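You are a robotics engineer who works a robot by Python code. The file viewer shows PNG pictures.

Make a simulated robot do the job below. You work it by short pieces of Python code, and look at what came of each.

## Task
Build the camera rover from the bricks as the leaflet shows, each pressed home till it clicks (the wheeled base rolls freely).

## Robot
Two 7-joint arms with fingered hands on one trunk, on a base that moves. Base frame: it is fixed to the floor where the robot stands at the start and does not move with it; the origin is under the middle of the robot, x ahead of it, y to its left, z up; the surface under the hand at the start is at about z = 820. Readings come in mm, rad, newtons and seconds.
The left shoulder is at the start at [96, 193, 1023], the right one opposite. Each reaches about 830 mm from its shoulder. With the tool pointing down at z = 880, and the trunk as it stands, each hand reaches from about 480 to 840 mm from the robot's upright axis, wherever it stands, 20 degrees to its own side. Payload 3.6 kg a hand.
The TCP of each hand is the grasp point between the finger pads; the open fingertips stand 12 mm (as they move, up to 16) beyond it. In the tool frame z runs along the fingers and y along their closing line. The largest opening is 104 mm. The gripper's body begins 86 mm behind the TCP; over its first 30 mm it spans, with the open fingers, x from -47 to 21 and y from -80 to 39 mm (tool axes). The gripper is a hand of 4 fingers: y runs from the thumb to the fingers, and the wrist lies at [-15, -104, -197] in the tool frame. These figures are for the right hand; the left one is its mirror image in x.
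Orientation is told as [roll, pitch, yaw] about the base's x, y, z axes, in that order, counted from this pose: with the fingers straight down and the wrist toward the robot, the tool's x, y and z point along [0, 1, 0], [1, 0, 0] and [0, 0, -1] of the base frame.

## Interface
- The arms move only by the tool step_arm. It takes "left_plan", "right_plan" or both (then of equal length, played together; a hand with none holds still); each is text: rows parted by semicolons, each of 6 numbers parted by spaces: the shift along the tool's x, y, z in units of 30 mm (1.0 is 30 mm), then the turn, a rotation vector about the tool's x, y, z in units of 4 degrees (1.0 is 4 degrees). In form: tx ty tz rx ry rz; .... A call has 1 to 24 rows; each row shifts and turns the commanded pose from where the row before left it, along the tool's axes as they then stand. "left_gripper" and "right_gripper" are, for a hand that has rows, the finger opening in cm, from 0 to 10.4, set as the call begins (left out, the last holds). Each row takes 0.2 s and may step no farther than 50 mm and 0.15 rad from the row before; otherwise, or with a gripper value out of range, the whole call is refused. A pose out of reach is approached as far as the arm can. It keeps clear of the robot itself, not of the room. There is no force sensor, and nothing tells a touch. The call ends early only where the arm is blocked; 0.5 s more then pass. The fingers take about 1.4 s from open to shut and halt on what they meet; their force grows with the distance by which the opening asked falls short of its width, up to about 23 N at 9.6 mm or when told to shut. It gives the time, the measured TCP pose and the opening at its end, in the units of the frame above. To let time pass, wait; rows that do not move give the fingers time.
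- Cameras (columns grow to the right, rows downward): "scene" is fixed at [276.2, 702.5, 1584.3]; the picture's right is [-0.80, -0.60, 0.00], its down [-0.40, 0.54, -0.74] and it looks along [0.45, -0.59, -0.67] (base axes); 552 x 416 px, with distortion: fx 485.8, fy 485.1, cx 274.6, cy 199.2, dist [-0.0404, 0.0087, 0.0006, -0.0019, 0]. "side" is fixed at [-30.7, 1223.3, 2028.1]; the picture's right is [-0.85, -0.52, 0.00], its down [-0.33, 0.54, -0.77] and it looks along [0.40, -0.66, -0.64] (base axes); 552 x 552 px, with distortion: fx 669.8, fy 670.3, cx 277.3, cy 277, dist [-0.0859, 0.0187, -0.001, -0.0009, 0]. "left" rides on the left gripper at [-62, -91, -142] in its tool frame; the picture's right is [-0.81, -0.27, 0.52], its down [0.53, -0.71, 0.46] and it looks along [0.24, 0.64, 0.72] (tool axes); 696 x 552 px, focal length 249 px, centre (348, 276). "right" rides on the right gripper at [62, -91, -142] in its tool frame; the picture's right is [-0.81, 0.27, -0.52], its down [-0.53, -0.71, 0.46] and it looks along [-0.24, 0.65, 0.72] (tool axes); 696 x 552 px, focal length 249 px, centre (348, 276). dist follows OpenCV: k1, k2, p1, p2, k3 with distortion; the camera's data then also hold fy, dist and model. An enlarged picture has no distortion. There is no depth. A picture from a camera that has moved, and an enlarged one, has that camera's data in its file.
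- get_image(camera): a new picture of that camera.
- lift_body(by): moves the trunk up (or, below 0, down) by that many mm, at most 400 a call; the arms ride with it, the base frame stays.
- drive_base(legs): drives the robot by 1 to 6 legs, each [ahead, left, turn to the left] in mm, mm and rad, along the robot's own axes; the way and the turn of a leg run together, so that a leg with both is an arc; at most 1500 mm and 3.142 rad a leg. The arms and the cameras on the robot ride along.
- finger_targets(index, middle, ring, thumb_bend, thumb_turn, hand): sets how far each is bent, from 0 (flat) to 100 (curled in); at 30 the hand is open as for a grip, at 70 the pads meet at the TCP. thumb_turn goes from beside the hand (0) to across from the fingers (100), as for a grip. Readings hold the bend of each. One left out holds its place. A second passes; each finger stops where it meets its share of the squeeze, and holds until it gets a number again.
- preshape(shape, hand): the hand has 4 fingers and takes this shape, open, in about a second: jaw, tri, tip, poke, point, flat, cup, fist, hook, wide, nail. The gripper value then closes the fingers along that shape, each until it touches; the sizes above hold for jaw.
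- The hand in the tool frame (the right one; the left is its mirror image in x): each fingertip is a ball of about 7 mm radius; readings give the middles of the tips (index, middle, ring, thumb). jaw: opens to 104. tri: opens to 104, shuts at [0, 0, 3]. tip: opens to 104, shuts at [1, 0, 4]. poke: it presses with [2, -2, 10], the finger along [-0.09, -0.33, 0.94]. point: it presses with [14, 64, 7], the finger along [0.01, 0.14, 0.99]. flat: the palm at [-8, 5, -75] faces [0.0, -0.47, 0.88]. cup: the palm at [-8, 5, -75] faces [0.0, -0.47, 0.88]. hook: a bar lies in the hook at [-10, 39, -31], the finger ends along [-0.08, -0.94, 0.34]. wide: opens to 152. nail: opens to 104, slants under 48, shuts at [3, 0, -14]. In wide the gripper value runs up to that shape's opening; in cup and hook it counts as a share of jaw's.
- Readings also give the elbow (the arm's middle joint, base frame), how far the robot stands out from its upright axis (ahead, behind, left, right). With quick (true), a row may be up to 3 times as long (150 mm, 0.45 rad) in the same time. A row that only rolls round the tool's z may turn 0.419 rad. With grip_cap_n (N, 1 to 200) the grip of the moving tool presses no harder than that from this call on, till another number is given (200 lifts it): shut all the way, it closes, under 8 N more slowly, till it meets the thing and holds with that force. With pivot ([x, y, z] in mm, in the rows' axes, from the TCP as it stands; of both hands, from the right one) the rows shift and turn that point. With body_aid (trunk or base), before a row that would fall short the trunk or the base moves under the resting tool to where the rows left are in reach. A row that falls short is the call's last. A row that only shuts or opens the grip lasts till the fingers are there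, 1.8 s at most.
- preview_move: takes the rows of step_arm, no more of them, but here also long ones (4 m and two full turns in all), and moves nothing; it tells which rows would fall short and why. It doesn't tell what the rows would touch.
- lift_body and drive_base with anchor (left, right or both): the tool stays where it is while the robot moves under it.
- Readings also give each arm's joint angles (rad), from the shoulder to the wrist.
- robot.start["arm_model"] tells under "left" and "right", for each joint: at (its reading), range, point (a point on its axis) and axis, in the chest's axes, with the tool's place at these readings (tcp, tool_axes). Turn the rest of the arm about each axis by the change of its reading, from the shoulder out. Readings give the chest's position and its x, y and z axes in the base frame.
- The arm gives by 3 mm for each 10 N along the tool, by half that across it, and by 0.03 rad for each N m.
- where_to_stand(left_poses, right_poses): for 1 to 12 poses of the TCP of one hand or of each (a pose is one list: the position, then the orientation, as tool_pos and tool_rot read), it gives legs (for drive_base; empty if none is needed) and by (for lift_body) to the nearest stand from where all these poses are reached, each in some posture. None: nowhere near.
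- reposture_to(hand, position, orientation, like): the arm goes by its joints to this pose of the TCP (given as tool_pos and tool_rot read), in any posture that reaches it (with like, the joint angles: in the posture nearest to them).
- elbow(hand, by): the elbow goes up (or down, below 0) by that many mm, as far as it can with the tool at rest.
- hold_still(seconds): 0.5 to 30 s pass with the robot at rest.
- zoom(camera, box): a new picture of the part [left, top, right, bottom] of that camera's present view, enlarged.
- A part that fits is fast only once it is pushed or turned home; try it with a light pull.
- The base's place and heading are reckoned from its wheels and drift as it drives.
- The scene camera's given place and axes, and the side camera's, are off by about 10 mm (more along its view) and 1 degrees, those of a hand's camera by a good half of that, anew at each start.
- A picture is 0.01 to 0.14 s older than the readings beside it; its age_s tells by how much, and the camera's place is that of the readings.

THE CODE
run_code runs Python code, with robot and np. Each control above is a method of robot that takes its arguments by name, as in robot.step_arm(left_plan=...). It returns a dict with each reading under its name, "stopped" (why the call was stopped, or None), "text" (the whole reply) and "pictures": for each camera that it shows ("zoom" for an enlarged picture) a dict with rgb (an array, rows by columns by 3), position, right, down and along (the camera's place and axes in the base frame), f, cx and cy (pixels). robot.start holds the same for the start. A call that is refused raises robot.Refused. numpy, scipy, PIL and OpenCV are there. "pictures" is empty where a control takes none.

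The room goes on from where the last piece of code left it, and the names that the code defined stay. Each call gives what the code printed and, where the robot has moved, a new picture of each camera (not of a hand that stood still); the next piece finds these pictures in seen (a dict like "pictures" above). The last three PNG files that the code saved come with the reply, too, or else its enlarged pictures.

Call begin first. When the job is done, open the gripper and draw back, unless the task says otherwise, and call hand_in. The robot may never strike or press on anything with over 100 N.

Request:
begin()

```text
The code runs in /workdir/runs/start0.
time_s: 0.0
left_tool_pos: [433.1, 244.8, 1062.0]
left_tool_rot: [-0.002, 0.0, 0.0]
left_opening: 103.3
left_shape: jaw
left_bend: [30.0, 30.0, 30.0, 30.0, 97.0]
left_fingertips: [[-6.1, 57.9, 3.2], [10.8, 59.1, 3.5], [28.1, 59.6, -0.4], [-0.7, -58.9, 1.6]]
left_joint angles: [2.286, 1.061, -0.705, 2.143, 1.527, -2.011, 0.955]
left_elbow: [261.3, 455.2, 1057.9]
right_tool_pos: [430.5, -214.1, 1063.3]
right_tool_rot: [0.0, 0.0, -0.001]
right_opening: 103.7
right_shape: jaw
right_bend: [30.0, 30.0, 30.0, 30.0, 97.0]
right_fingertips: [[5.8, 57.7, 3.5], [-11.1, 58.9, 4.5], [-28.1, 58.8, -0.3], [-0.1, -58.9, 1.8]]
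right_joint angles: [2.368, 0.993, -0.792, 2.169, -1.595, 2.011, -2.073]
right_elbow: [278.5, -443.9, 1073.5]
trunk travel left (down, up): [-250.0, 286.0]
robot x, y, heading: [1.9, 0.1, 0.004]
stands out: [510.0, 292.0, 533.0, 518.0]
chest position: [80.3, -0.0, 1033.6]
chest axes: [[0.8012, 0.0, -0.5984], [0.0, 1.0, 0.0], [0.5984, 0.0, 0.8012]]
at 0 s; pictures: scene, right, left, side
```

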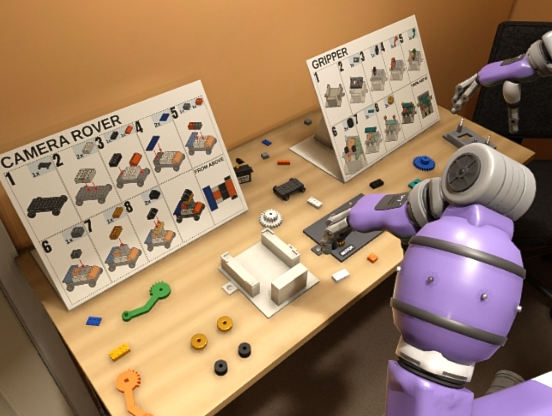

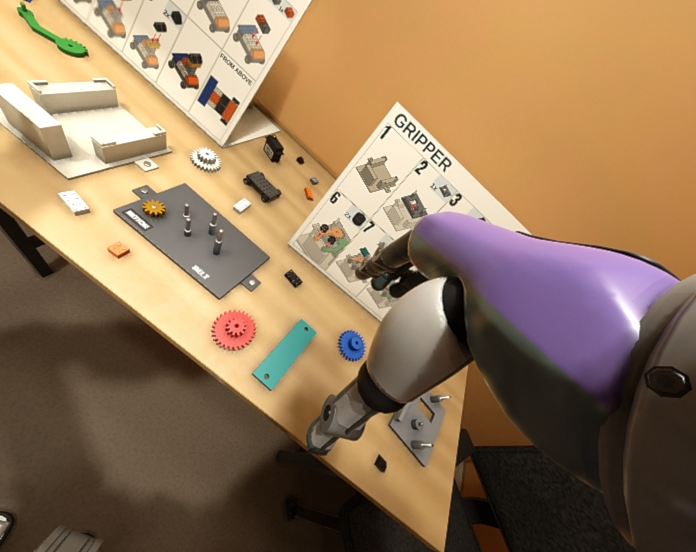

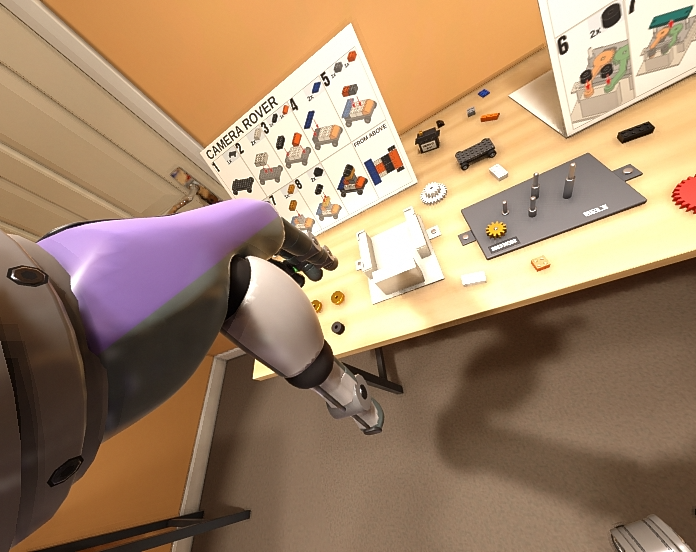

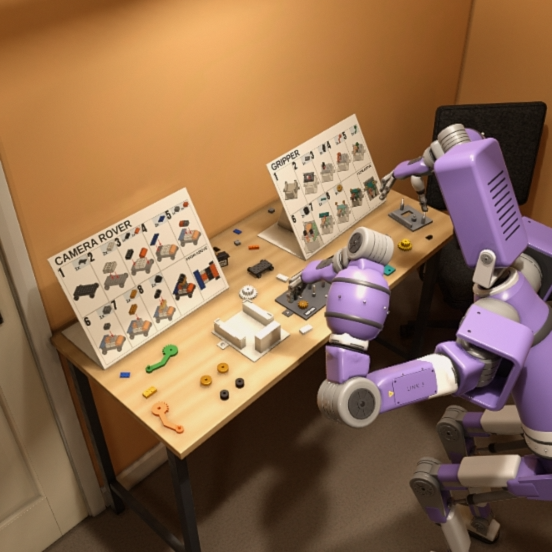

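```python
from PIL import Image
import cv2
def save(p,name):
    Image.fromarray(p['rgb']).save(name)
r=robot.zoom(camera='scene',box=[0,75,260,320]); 
print(r['text']); print(r['pictures'].keys(), r['pictures']['zoom']['rgb'].shape)
print(robot.start['arm_model'])
print(robot.start.keys())
```

```text
1.68 times; it has an f, cx and cy of its own
dict_keys(['zoom']) (417, 552, 3)
{'left': {'at': [2.28725, 1.06046, -0.70459, 2.14309, 1.52646, -2.0101, 0.9547], 'range': [[-1.15192, 2.96706], [-0.40143, 2.56563], [-2.56563, 2.56563], [0.03491, 2.51327], [-2.86234, 2.86234], [-2.00713, 2.00713], [-3.00197, 3.00197]], 'point': [[20.0, 124.6, 0.0], [20.0, 192.6, 0.0], [54.5, 274.3, 30.0], [132.8, 455.6, 127.7], [116.5, 403.9, 207.7], [65.3, 259.3, 329.4], [118.1, 259.3, 314.0]], 'axis': [[0.0, -1.0, 0.0], [-0.6567, 0.0, 0.7541], [-0.3684, -0.8725, -0.3208], [0.9267, -0.3722, -0.052], [0.2618, 0.7386, -0.6213], [-0.2284, -0.578, -0.7834], [-0.96, -0.0001, 0.2799]], 'slides': [False, False, False, False, False, False, False], 'tcp': [267.0, 244.3, 233.8], 'tool_axes': [[-0.0001, 1.0, -0.0003], [0.8013, 0.0003, 0.5983], [0.5983, -0.0001, -0.8013]]}, 'right': {'at': [2.36859, 0.99274, -0.79255, 2.16997, -1.59471, 2.00992, -2.07328], 'range': [[-1.15192, 2.96706], [-0.40143, 2.56563], [-2.56563, 2.56563], [0.03491, 2.51327], [-2.86234, 2.86234], [-2.00713, 2.00713], [-3.00197, 3.00197]], 'point': [[20.0, -124.6, 0.0], [20.0, -192.6, 0.0], [55.7, -271.0, 36.6], [136.5, -442.6, 148.8], [117.9, -383.2, 222.7], [61.9, -227.8, 327.9], [114.7, -227.8, 312.5]], 'axis': [[0.0, -1.0, 0.0], [0.7158, 0.0, -0.6983], [0.3815, -0.8375, 0.3911], [-0.9204, -0.3836, 0.0764], [-0.2862, 0.7937, 0.5368], [-0.2444, 0.4812, -0.8418], [0.9603, -0.0006, -0.2791]], 'slides': [False, False, False, False,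 False, False, False], 'tcp': [263.6, -212.9, 232.5], 'tool_axes': [[0.0004, 1.0, -0.0006], [0.8008, 0.0, 0.5989], [0.5989, -0.0008, -0.8008]]}}
dict_keys(['stopped', 'text', 'time_s', 'left_tool_pos', 'left_tool_rot', 'left_opening', 'left_shape', 'left_bend', 'left_fingertips', 'left_joint angles', 'left_elbow', 'right_tool_pos', 'right_tool_rot', 'right_opening', 'right_shape', 'right_bend', 'right_fingertips', 'right_joint angles', 'right_elbow', 'trunk travel left (down, up)', 'robot x, y, heading', 'stands out', 'chest position', 'chest axes', 'pictures', 'arm_model'])
at 0 s; pictures: 002_zoom.png
```

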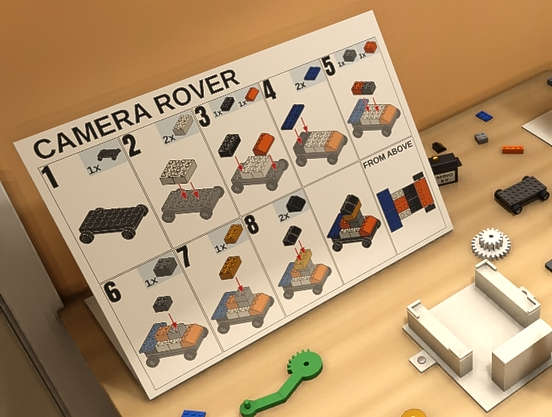

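```python
def Z(cam,box,name=None,scale=1):
    r=robot.zoom(camera=cam,box=box); p=r['pictures']['zoom']
    if name:
        im=Image.fromarray(p['rgb'])
        if scale!=1: im=im.resize((int(im.width*scale),int(im.height*scale)),Image.LANCZOS)
        im.save(name)
    return p
Z('scene',[12,160,104,229],'a.png',2)
Z('scene',[85,122,177,191],'b.png',2)
Z('scene',[135,95,227,164],'c.png',2)
```

```text
at 0 s; pictures: a.png, b.png, c.png
```

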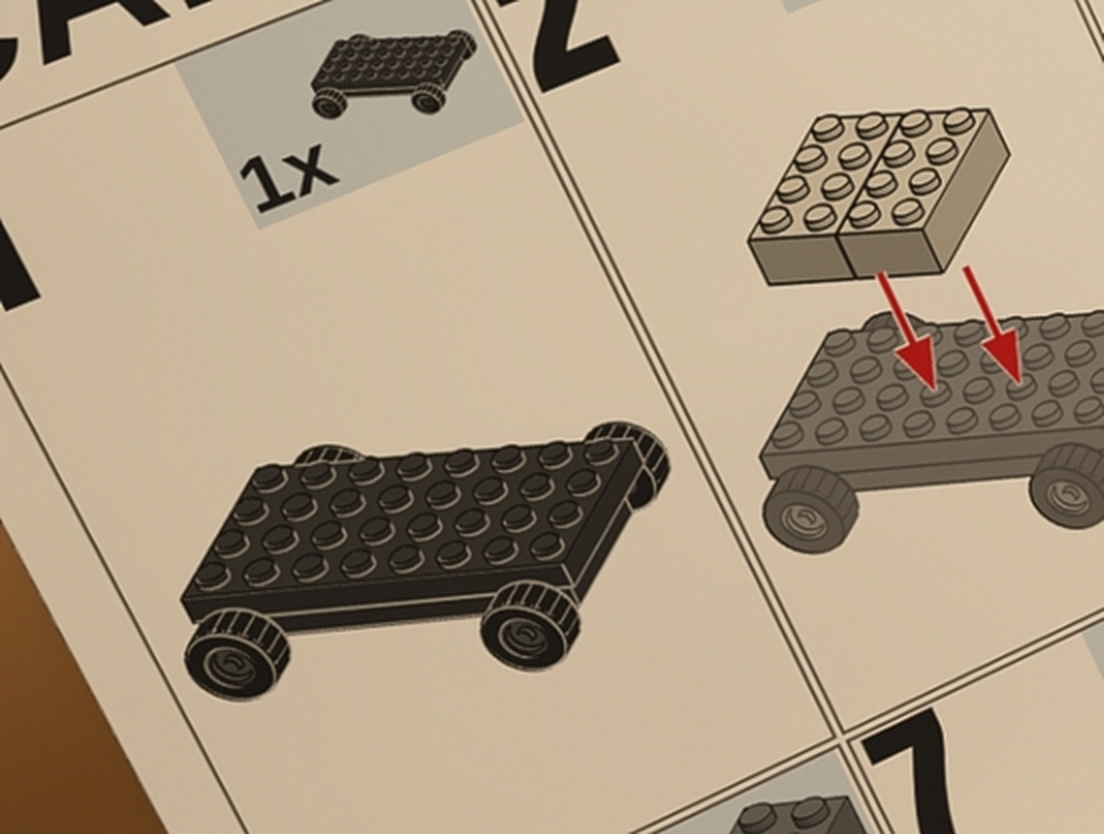

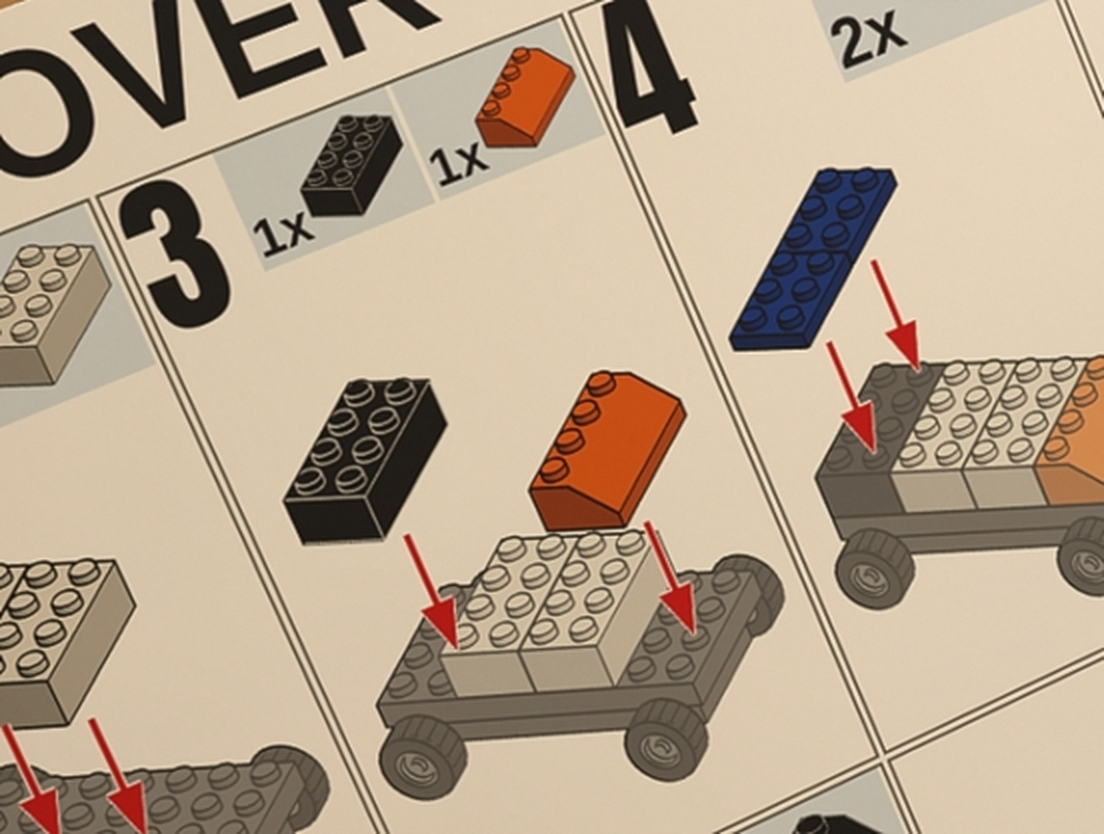

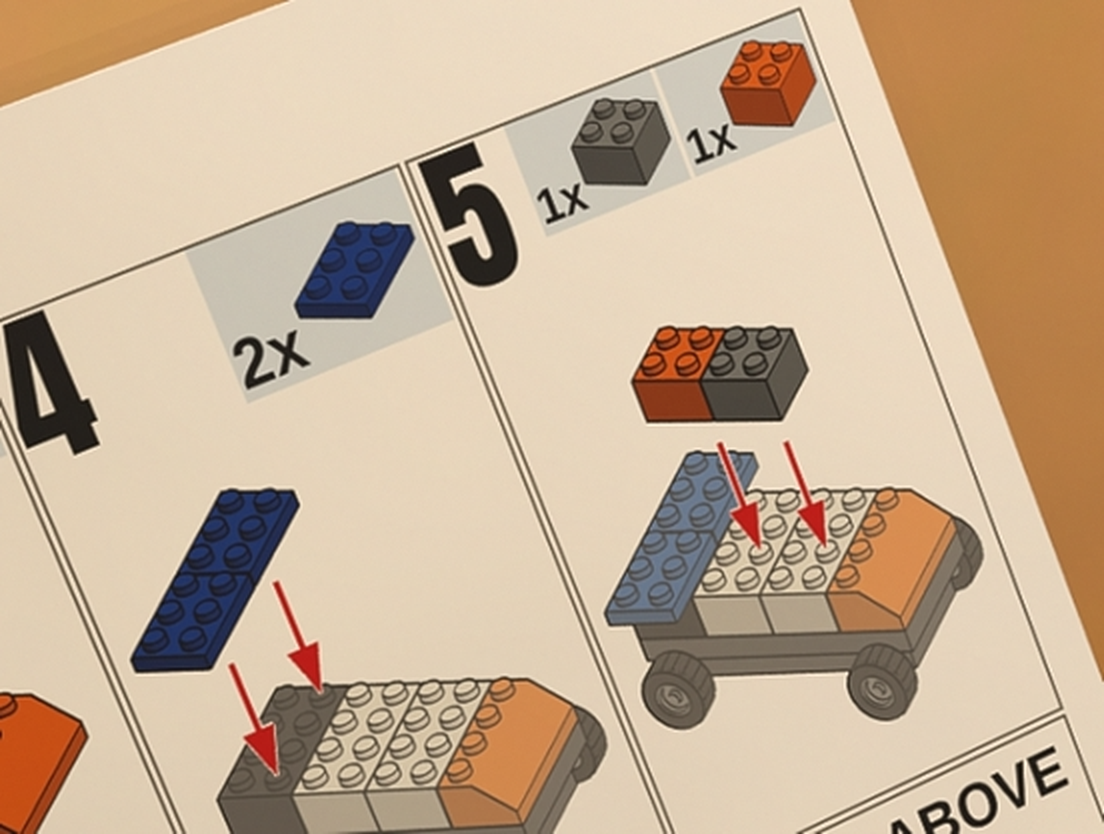

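```python
Z('scene',[38,224,138,299],'a.png',2)
Z('scene',[92,185,192,270],'b.png',2)
Z('scene',[158,158,250,227],'c.png',2)
```

```text
at 0 s; pictures: a.png, b.png, c.png
```

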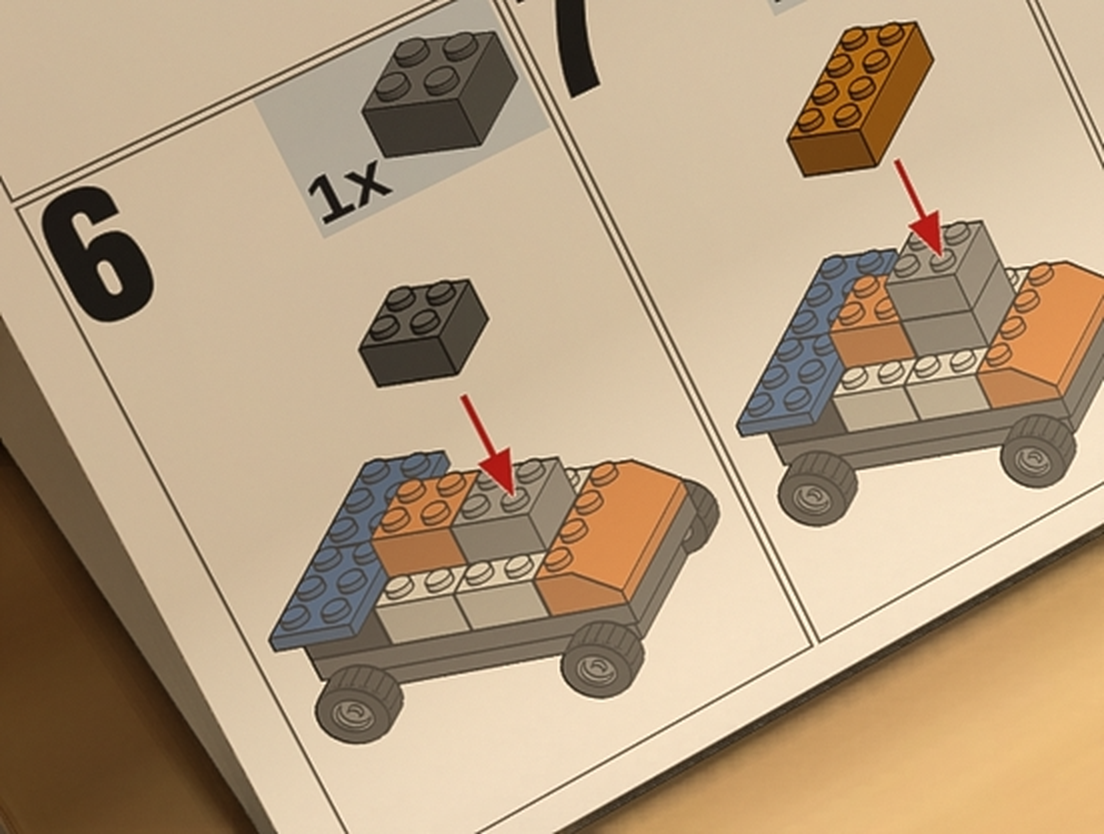

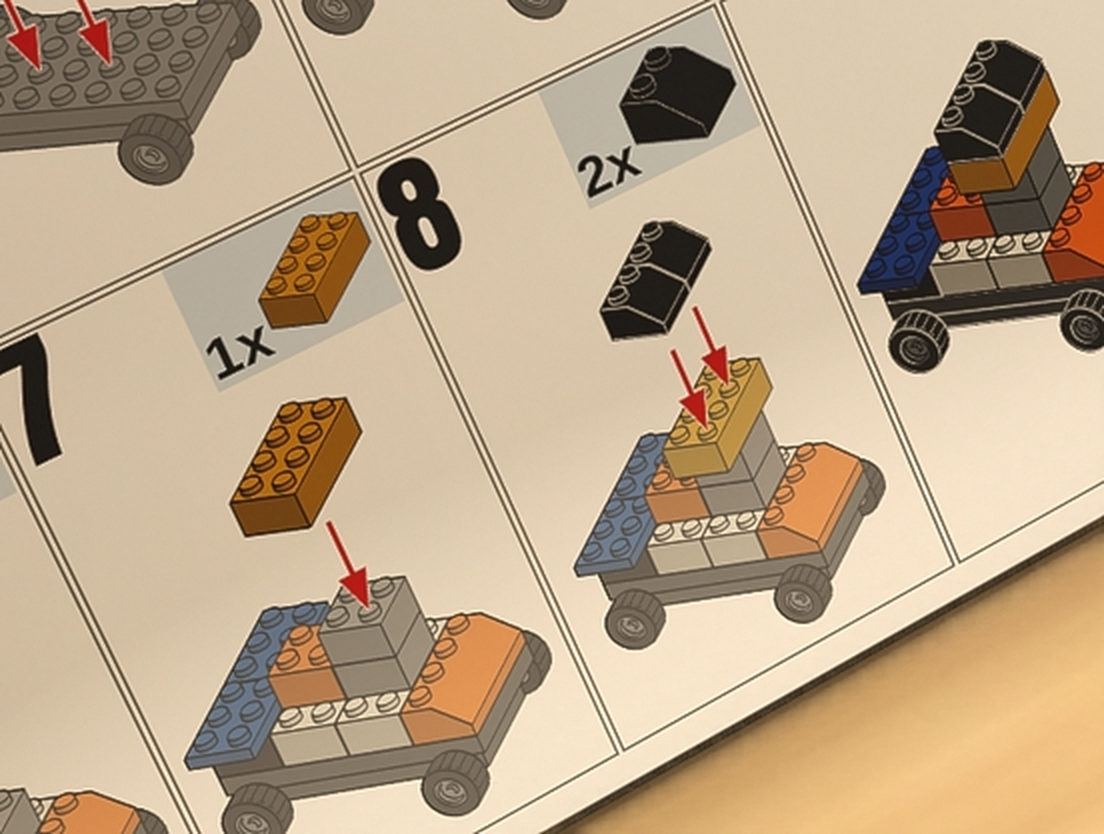

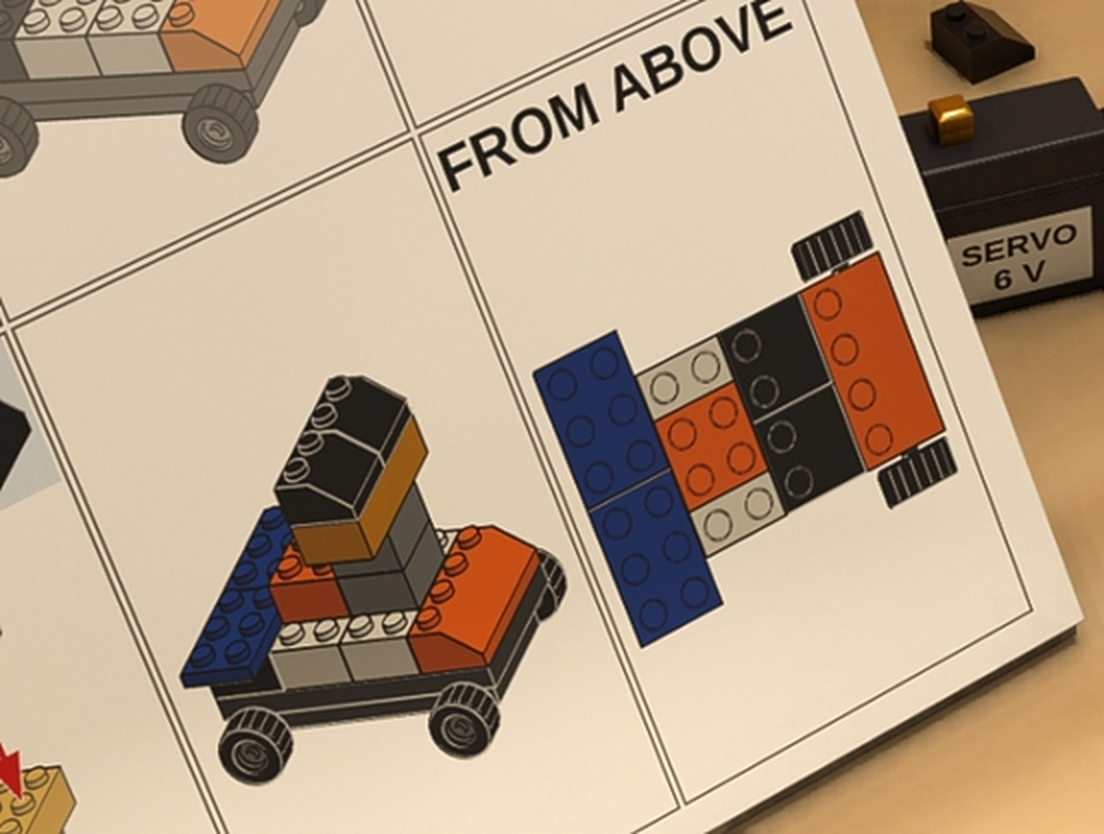

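```python
Z('scene',[220,125,340,215],'a.png',2)
Z('scene',[280,170,420,290],'b.png',2)
Z('scene',[60,290,200,400],'c.png',2)
```

```text
at 0 s; pictures: a.png, b.png, c.png
```

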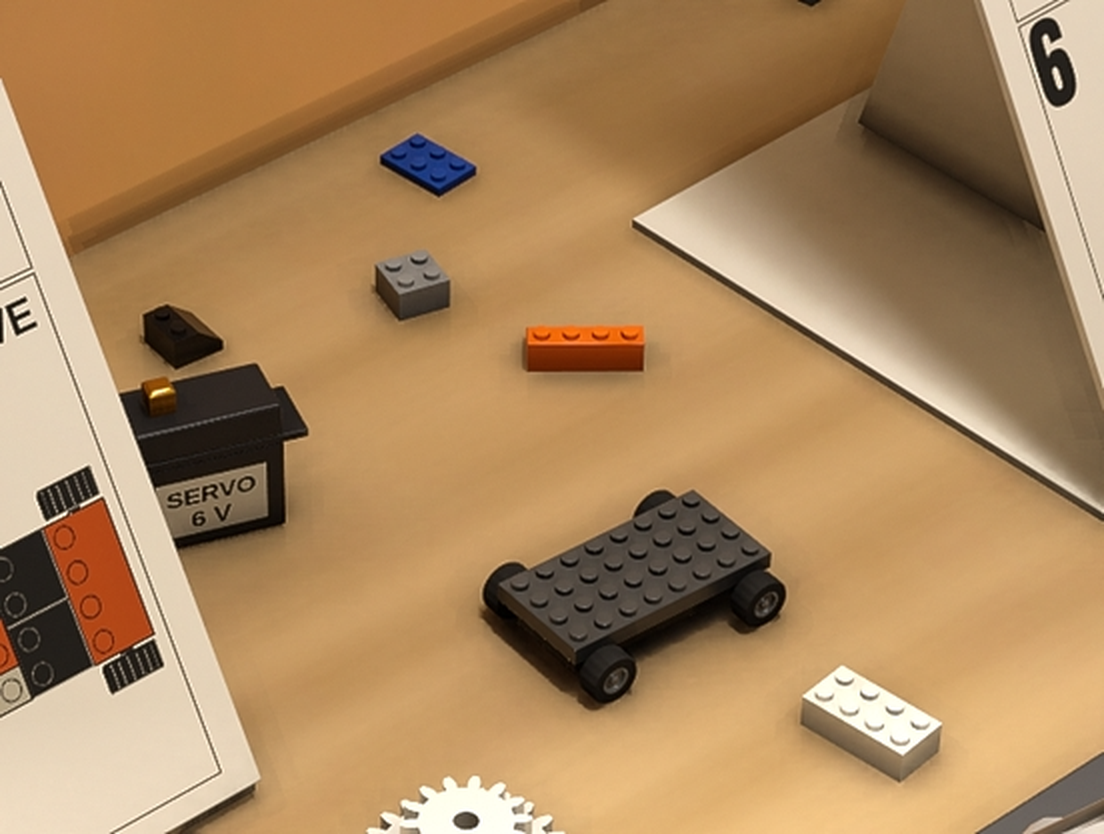

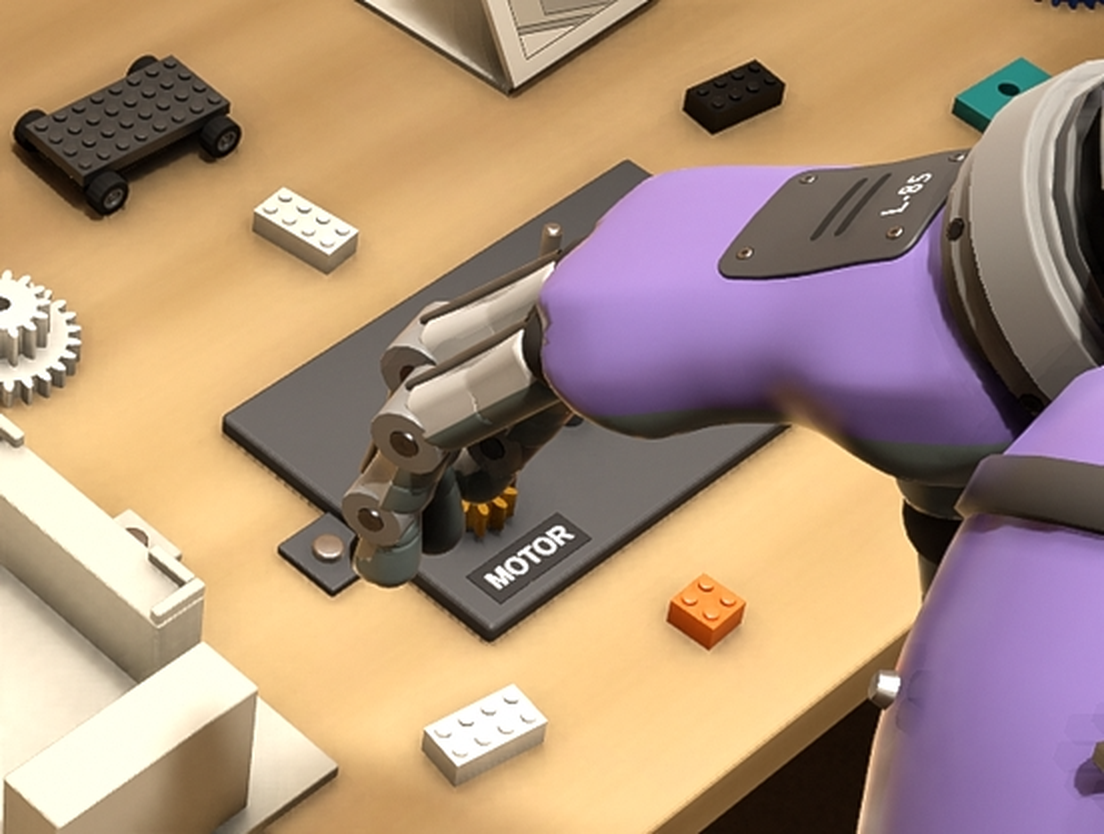

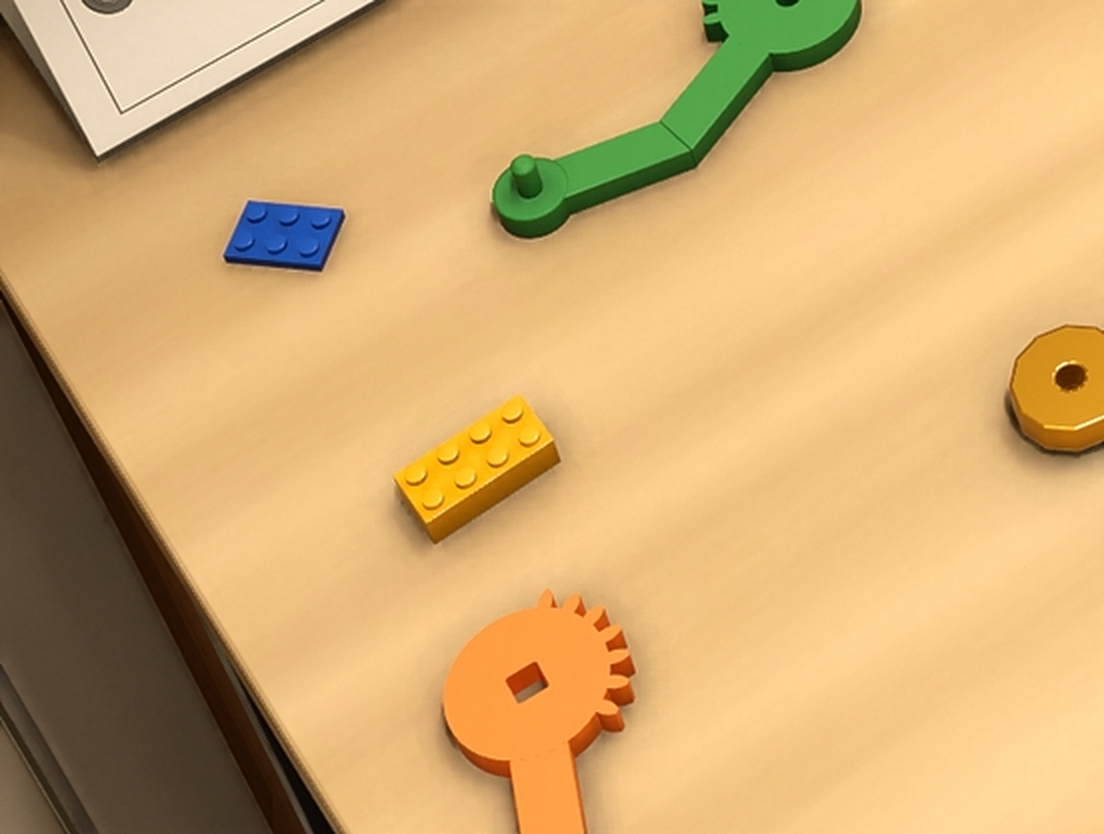

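```python
Z('side',[330,170,470,310],'a.png',2)
Z('right',[200,130,400,290],'b.png',1.5)
Z('right',[280,330,480,500],'c.png',1.5)
```

```text
at 0 s; pictures: a.png, b.png, c.png
```

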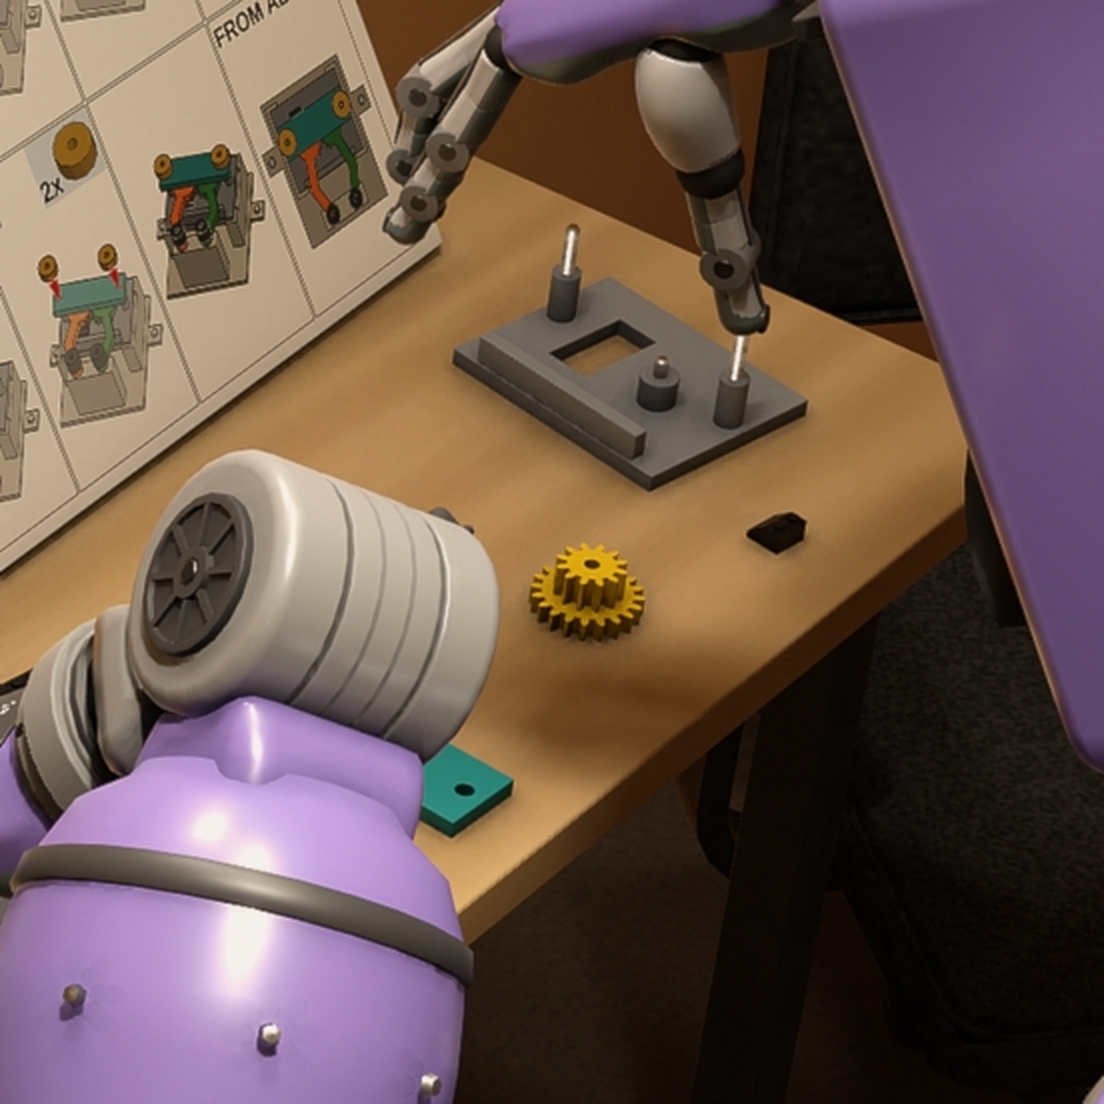

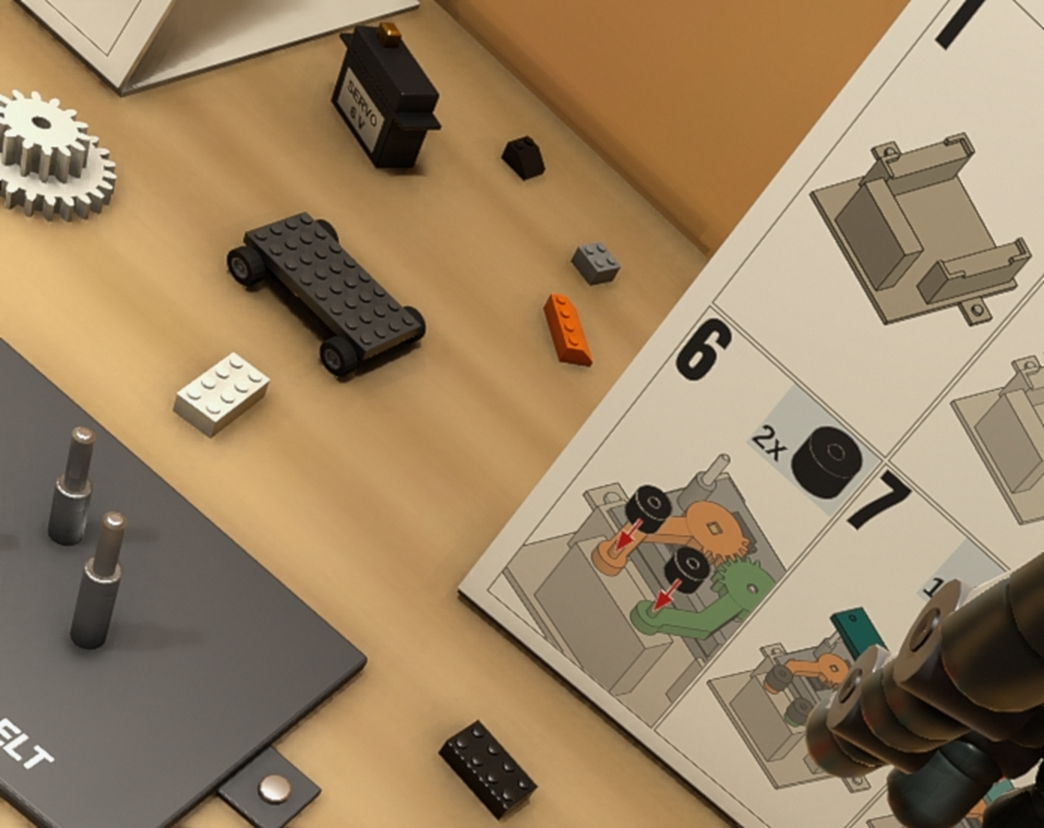

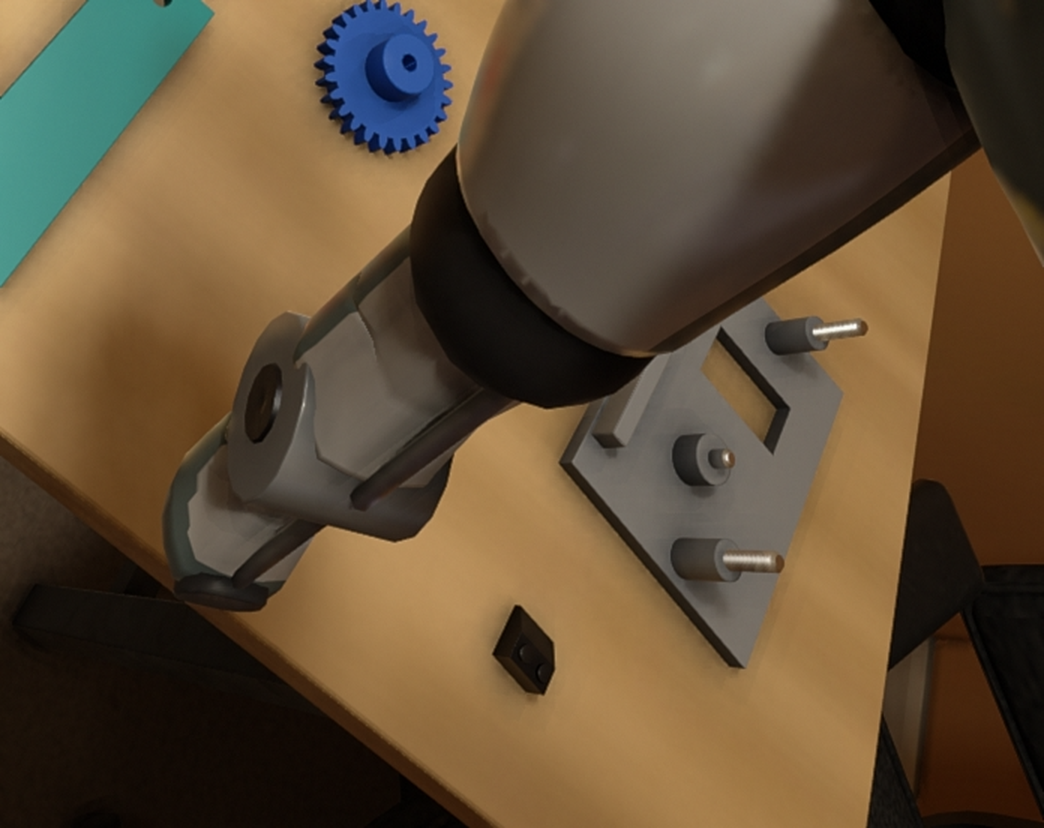

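```python
Z('scene',[255,95,347,164],'a.png',2)
Z('side',[220,175,312,267],'b.png',2)
S=robot.start['pictures']
for k,p in S.items(): print(k,{a:b for a,b in p.items() if a!='rgb'})
def ray(p,u,v):
    f=p['f']; fy=p.get('fy',f)
    x=(u-p['cx'])/f; y=(v-p['cy'])/fy
    if p.get('dist') is not None and np.any(p['dist']):
        K=np.array([[f,0,p['cx']],[0,fy,p['cy']],[0,0,1]])
        x,y=cv2.undistortPoints(np.array([[[u,v]]],float),K,np.array(p['dist'],float))[0,0]
    d=x*np.array(p['right'])+y*np.array(p['down'])+np.array(p['along'])
    return np.array(p['position'],float),d/np.linalg.norm(d)
def onz(p,u,v,z):
    o,d=ray(p,u,v); return o+d*(z-o[2])/d[2]
def proj(p,X):
    X=np.atleast_2d(X)-np.array(p['position']); f=p['f']; fy=p.get('fy',f)
    c=np.stack([X@np.array(p['right']),X@np.array(p['down']),X@np.array(p['along'])],1)
    if p.get('dist') is not None and np.any(p['dist']):
        K=np.array([[f,0,p['cx']],[0,fy,p['cy']],[0,0,1]])
        return cv2.projectPoints(c,np.zeros(3),np.zeros(3),K,np.array(p['dist'],float))[0][:,0]
    return np.stack([f*c[:,0]/c[:,2]+p['cx'],fy*c[:,1]/c[:,2]+p['cy']],1)
def tri(obs):
    A=np.zeros((3,3));b=np.zeros(3)
    R=[ray(*o) for o in obs]
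    for o,d in R:
        M=np.eye(3)-np.outer(d,d);A+=M;b+=M@o
    X=np.linalg.solve(A,b)
    return X,[np.linalg.norm(np.cross(X-o,d)) for o,d in R]
print('base',tri([(S['scene'],289,186),(S['side'],260,268),(S['left'],476,152),(S['right'],261,185)]))
print('white1',tri([(S['scene'],314,202),(S['left'],499,171),(S['right'],242,205)]))
print('white2',tri([(S['scene'],340,274),(S['side'],306,329),(S['left'],473,277),(S['right'],74,202)]))
print('orange',tri([(S['scene'],372,257),(S['left'],541,263),(S['right'],119,249)]))
for n,(u,v) in dict(blue1=(266,142),grey1=(265,156),oslope=(283,162),bslope1=(240,161),black=(376,184),blue2=(94,321),yellow=(120,351),back=(308,123),servo=(241,172)).items():
    print(n,onz(S['scene'],u,v,825).round())
print('bslope2',onz(S['side'],428,237,825),onz(S['right'],380,463,825))
```

```text
scene {'position': array([ 276.2,  702.5, 1584.3]), 'right': array([-0.7991, -0.6011,  0.    ]), 'down': array([-0.4041,  0.5372, -0.7403]), 'along': array([ 0.445 , -0.5916, -0.6723]), 'f': 485.8, 'cx': 274.6, 'cy': 199.2, 'fy': 485.1, 'dist': array([-0.0404,  0.0087,  0.0006, -0.0019,  0.    ]), 'model': 'radial', 'age_s': 0.113}
right {'position': array([ 341.2, -149.2, 1204.3]), 'right': array([ 0.2758, -0.8099,  0.5178]), 'down': array([-0.7132, -0.5335, -0.4546]), 'along': array([ 0.6444, -0.2439, -0.7248]), 'f': 248.6, 'cx': 348.0, 'cy': 276.0, 'age_s': 0.108}
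left {'position': array([ 342. ,  181. , 1204.6]), 'right': array([-0.2743, -0.8108, -0.517 ]), 'down': array([-0.7133,  0.5322, -0.4561]), 'along': array([ 0.6449,  0.2436, -0.7244]), 'f': 248.6, 'cx': 348.0, 'cy': 276.0, 'age_s': 0.107}
side {'position': array([ -30.7, 1223.3, 2028.1]), 'right': array([-0.854 , -0.5202,  0.    ]), 'down': array([-0.3306,  0.5428, -0.772 ]), 'along': array([ 0.4016, -0.6593, -0.6356]), 'f': 669.8, 'cx': 277.3, 'cy': 277.0, 'fy': 670.3, 'dist': array([-0.0859,  0.0187, -0.001 , -0.0009,  0.    ]), 'model': 'radial', 'age_s': 0.112}
base (array([780.75012974, -31.72747074, 818.9332626 ]), [np.float64(3.356719373766395), np.float64(13.582328162394804), np.float64(10.283474719328593), np.float64(14.336974240023325)])
white1 (array([702.03346656, -29.69117187, 810.98816715]), [np.float64(7.09061239940174), np.float64(8.541033124633758), np.float64(7.616527034505527)])
white2 (array([541.69903652, 121.61927898, 818.56879852]), [np.float64(6.202019306292828), np.float64(16.124156830125052), np.float64(4.633101439760075), np.float64(15.222058367157924)])
orange (array([508.72011078,  40.01390442, 811.2620696 ]), [np.float64(8.116453041885132), np.float64(6.259477918769745), np.float64(7.927874410094263)])
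blue1 [ 934. -134.  825.]
grey1 [898. -83. 825.]
oslope [846. -91. 825.]
bslope1 [936. -29. 825.]
black [ 616. -157.  825.]
blue2 [843. 498. 825.]
yellow [757. 509. 825.]
back [ 896. -278.  825.]
servo [906.   4. 825.]
bslope2 [ 435.29379883 -429.16548474  825.        ] [ 395.59480665 -433.43919027  825.        ]
at 0 s; pictures: a.png, b.png
```

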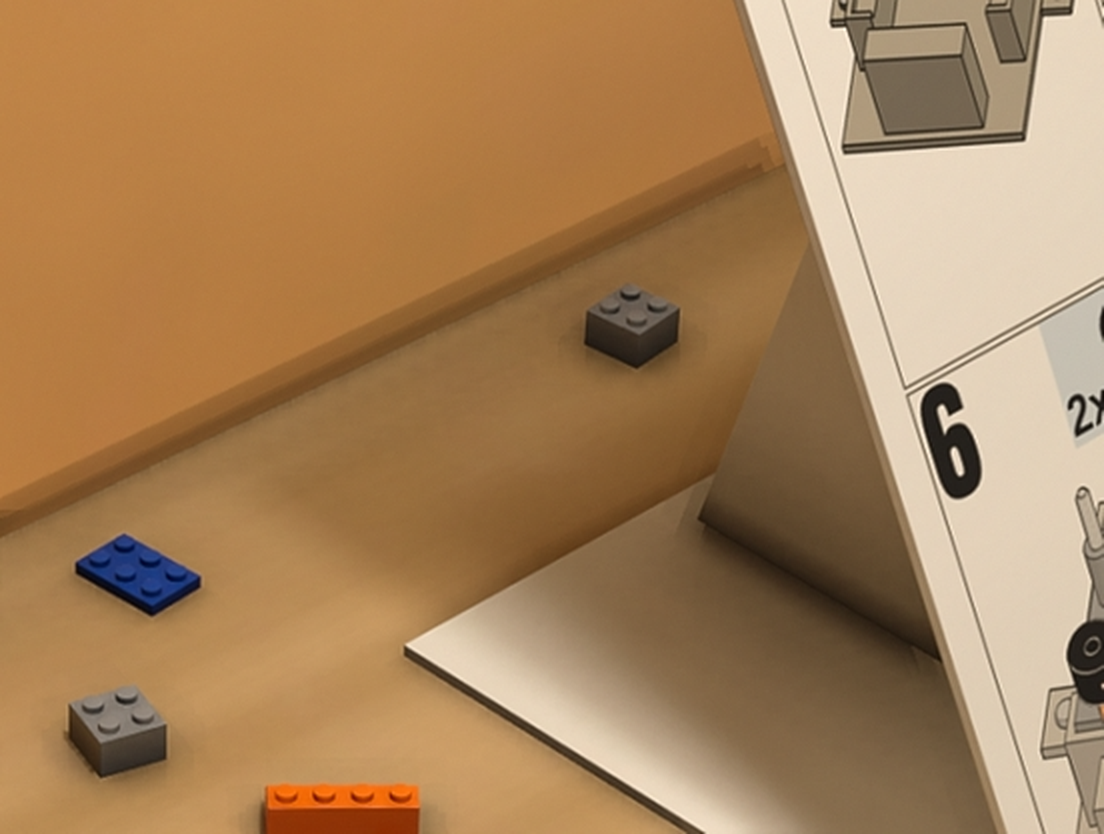

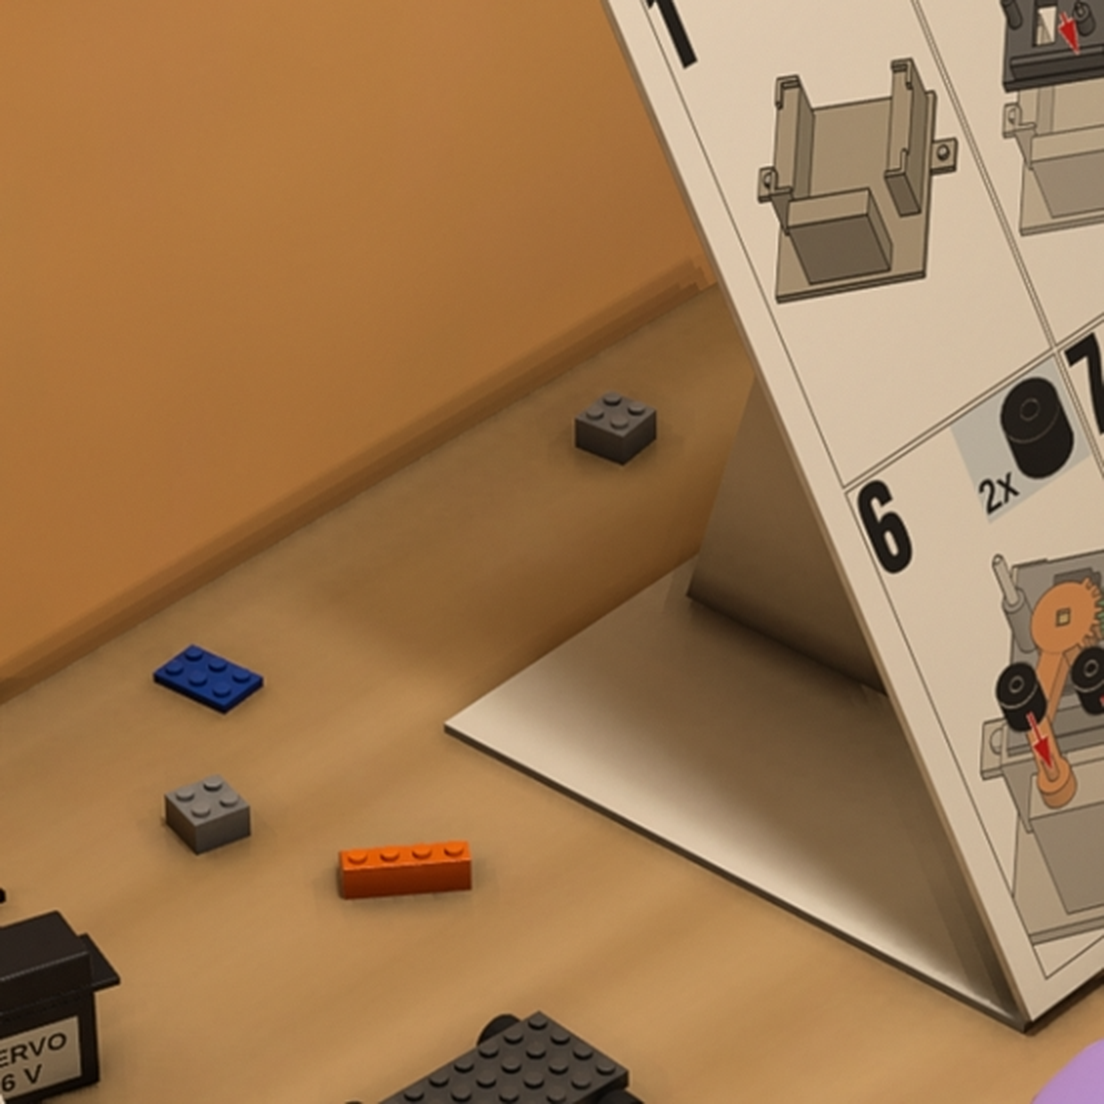

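```python
def ortho(p,x0,x1,y0,y1,z,s=1.0,grid=100):
    # image: up = +x, left=+y
    xs=np.arange(x1,x0,-1/s); ys=np.arange(y1,y0,-1/s)
    X,Y=np.meshgrid(xs,ys,indexing='ij')
    P=np.stack([X.ravel(),Y.ravel(),np.full(X.size,z)],1)
    Xc=P-np.array(p['position']); c=np.stack([Xc@np.array(p['right']),Xc@np.array(p['down']),Xc@np.array(p['along'])],1)
    x=c[:,0]/c[:,2];y=c[:,1]/c[:,2]
    if p.get('dist') is not None:
        k1,k2,p1,p2,k3=p['dist'];r2=x*x+y*y;g=1+k1*r2+k2*r2*r2
        x,y=x*g+2*p1*x*y+p2*(r2+2*x*x),y*g+p1*(r2+2*y*y)+2*p2*x*y
    u=p['f']*x+p['cx'];v=p.get('fy',p['f'])*y+p['cy']
    u[c[:,2]<=0]=-10
    im=cv2.remap(p['rgb'],u.reshape(X.shape).astype('f4'),v.reshape(X.shape).astype('f4'),cv2.INTER_CUBIC)
    if grid:
        for gx in np.arange(np.ceil(x0/grid)*grid,x1,grid):
            r=int((x1-gx)*s); cv2.line(im,(0,r),(im.shape[1],r),(0,255,255),1); cv2.putText(im,'%d'%gx,(2,r-2),0,0.45,(0,255,255),1)
        for gy in np.arange(np.ceil(y0/grid)*grid,y1,grid):
            c_=int((y1-gy)*s); cv2.line(im,(c_,0),(c_,im.shape[0]),(0,255,255),1); cv2.putText(im,'%d'%gy,(c_+2,12),0,0.45,(0,255,255),1)
    return im
Image.fromarray(ortho(S['scene'],250,1200,-700,750,820,0.9)).save('a.png')
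Image.fromarray(ortho(S['right'],250,1200,-700,750,820,0.9)).save('b.png')
Image.fromarray(ortho(S['left'],250,1200,-700,750,820,0.9)).save('c.png')
print('gripper leaflet top L',tri([(S['scene'],307,57),(S['side'],267,163),(S['right'],398,102)]))
print('gripper leaflet top R',tri([(S['scene'],415,15),(S['side'],355,114)]))
print('gripper leaflet bot L',tri([(S['scene'],344,182),(S['side'],306,260),(S['right'],289,244),(S['left'],567,136)]))
print('gripper leaflet bot R',tri([(S['scene'],440,120),(S['side'],386,201)]))
print('rover leaflet top R',tri([(S['scene'],201,80),(S['side'],186,188),(S['left'],351,23)]))
print('rover leaflet bot R',tri([(S['scene'],248,210),(S['side'],229,289),(S['left'],417,183),(S['right'],224,148)]))
print('rover leaflet top L',tri([(S['side'],48,260),(S['left'],201,149)]))
print('rover leaflet bot L',tri([(S['side'],104,369),(S['scene'],69,310)]))
```

```text
gripper leaflet top L (array([ 843.23424753, -165.70859638, 1082.80462403]), [np.float64(5.311964195411533), np.float64(6.9997557668781845), np.float64(5.611321143336287)])
gripper leaflet top R (array([ 770.23822236, -583.83400634, 1076.50310277]), [np.float64(11.052968217356327), np.float64(11.052968217356257)])
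gripper leaflet bot L (array([ 693.15842707, -144.62443513,  805.8670024 ]), [np.float64(5.217984588421564), np.float64(14.695050785858323), np.float64(10.957816236197587), np.float64(7.712759638574682)])
gripper leaflet bot R (array([ 586.47101347, -442.69444608,  884.11285354]), [np.float64(10.66550544678635), np.float64(10.665505446786513)])
rover leaflet top R (array([ 971.80332157,   42.10598563, 1077.4670891 ]), [np.float64(4.061303273665177), np.float64(2.542374950540655), np.float64(5.256665644155361)])
rover leaflet bot R (array([818.17463794,  81.48398544, 806.91846629]), [np.float64(3.17744756225588), np.float64(9.582290060608857), np.float64(3.362476127416), np.float64(9.320989177491885)])
rover leaflet top L (array([1056.43409377,  460.50958568, 1085.66182584]), [np.float64(6.772656315108409), np.float64(6.772656315108239)])
rover leaflet bot L (array([874.24804493, 519.67779989, 861.44134588]), [np.float64(3.1124865601879046), np.float64(3.112486560188103)])
at 0 s; pictures: a.png, b.png, c.png
```

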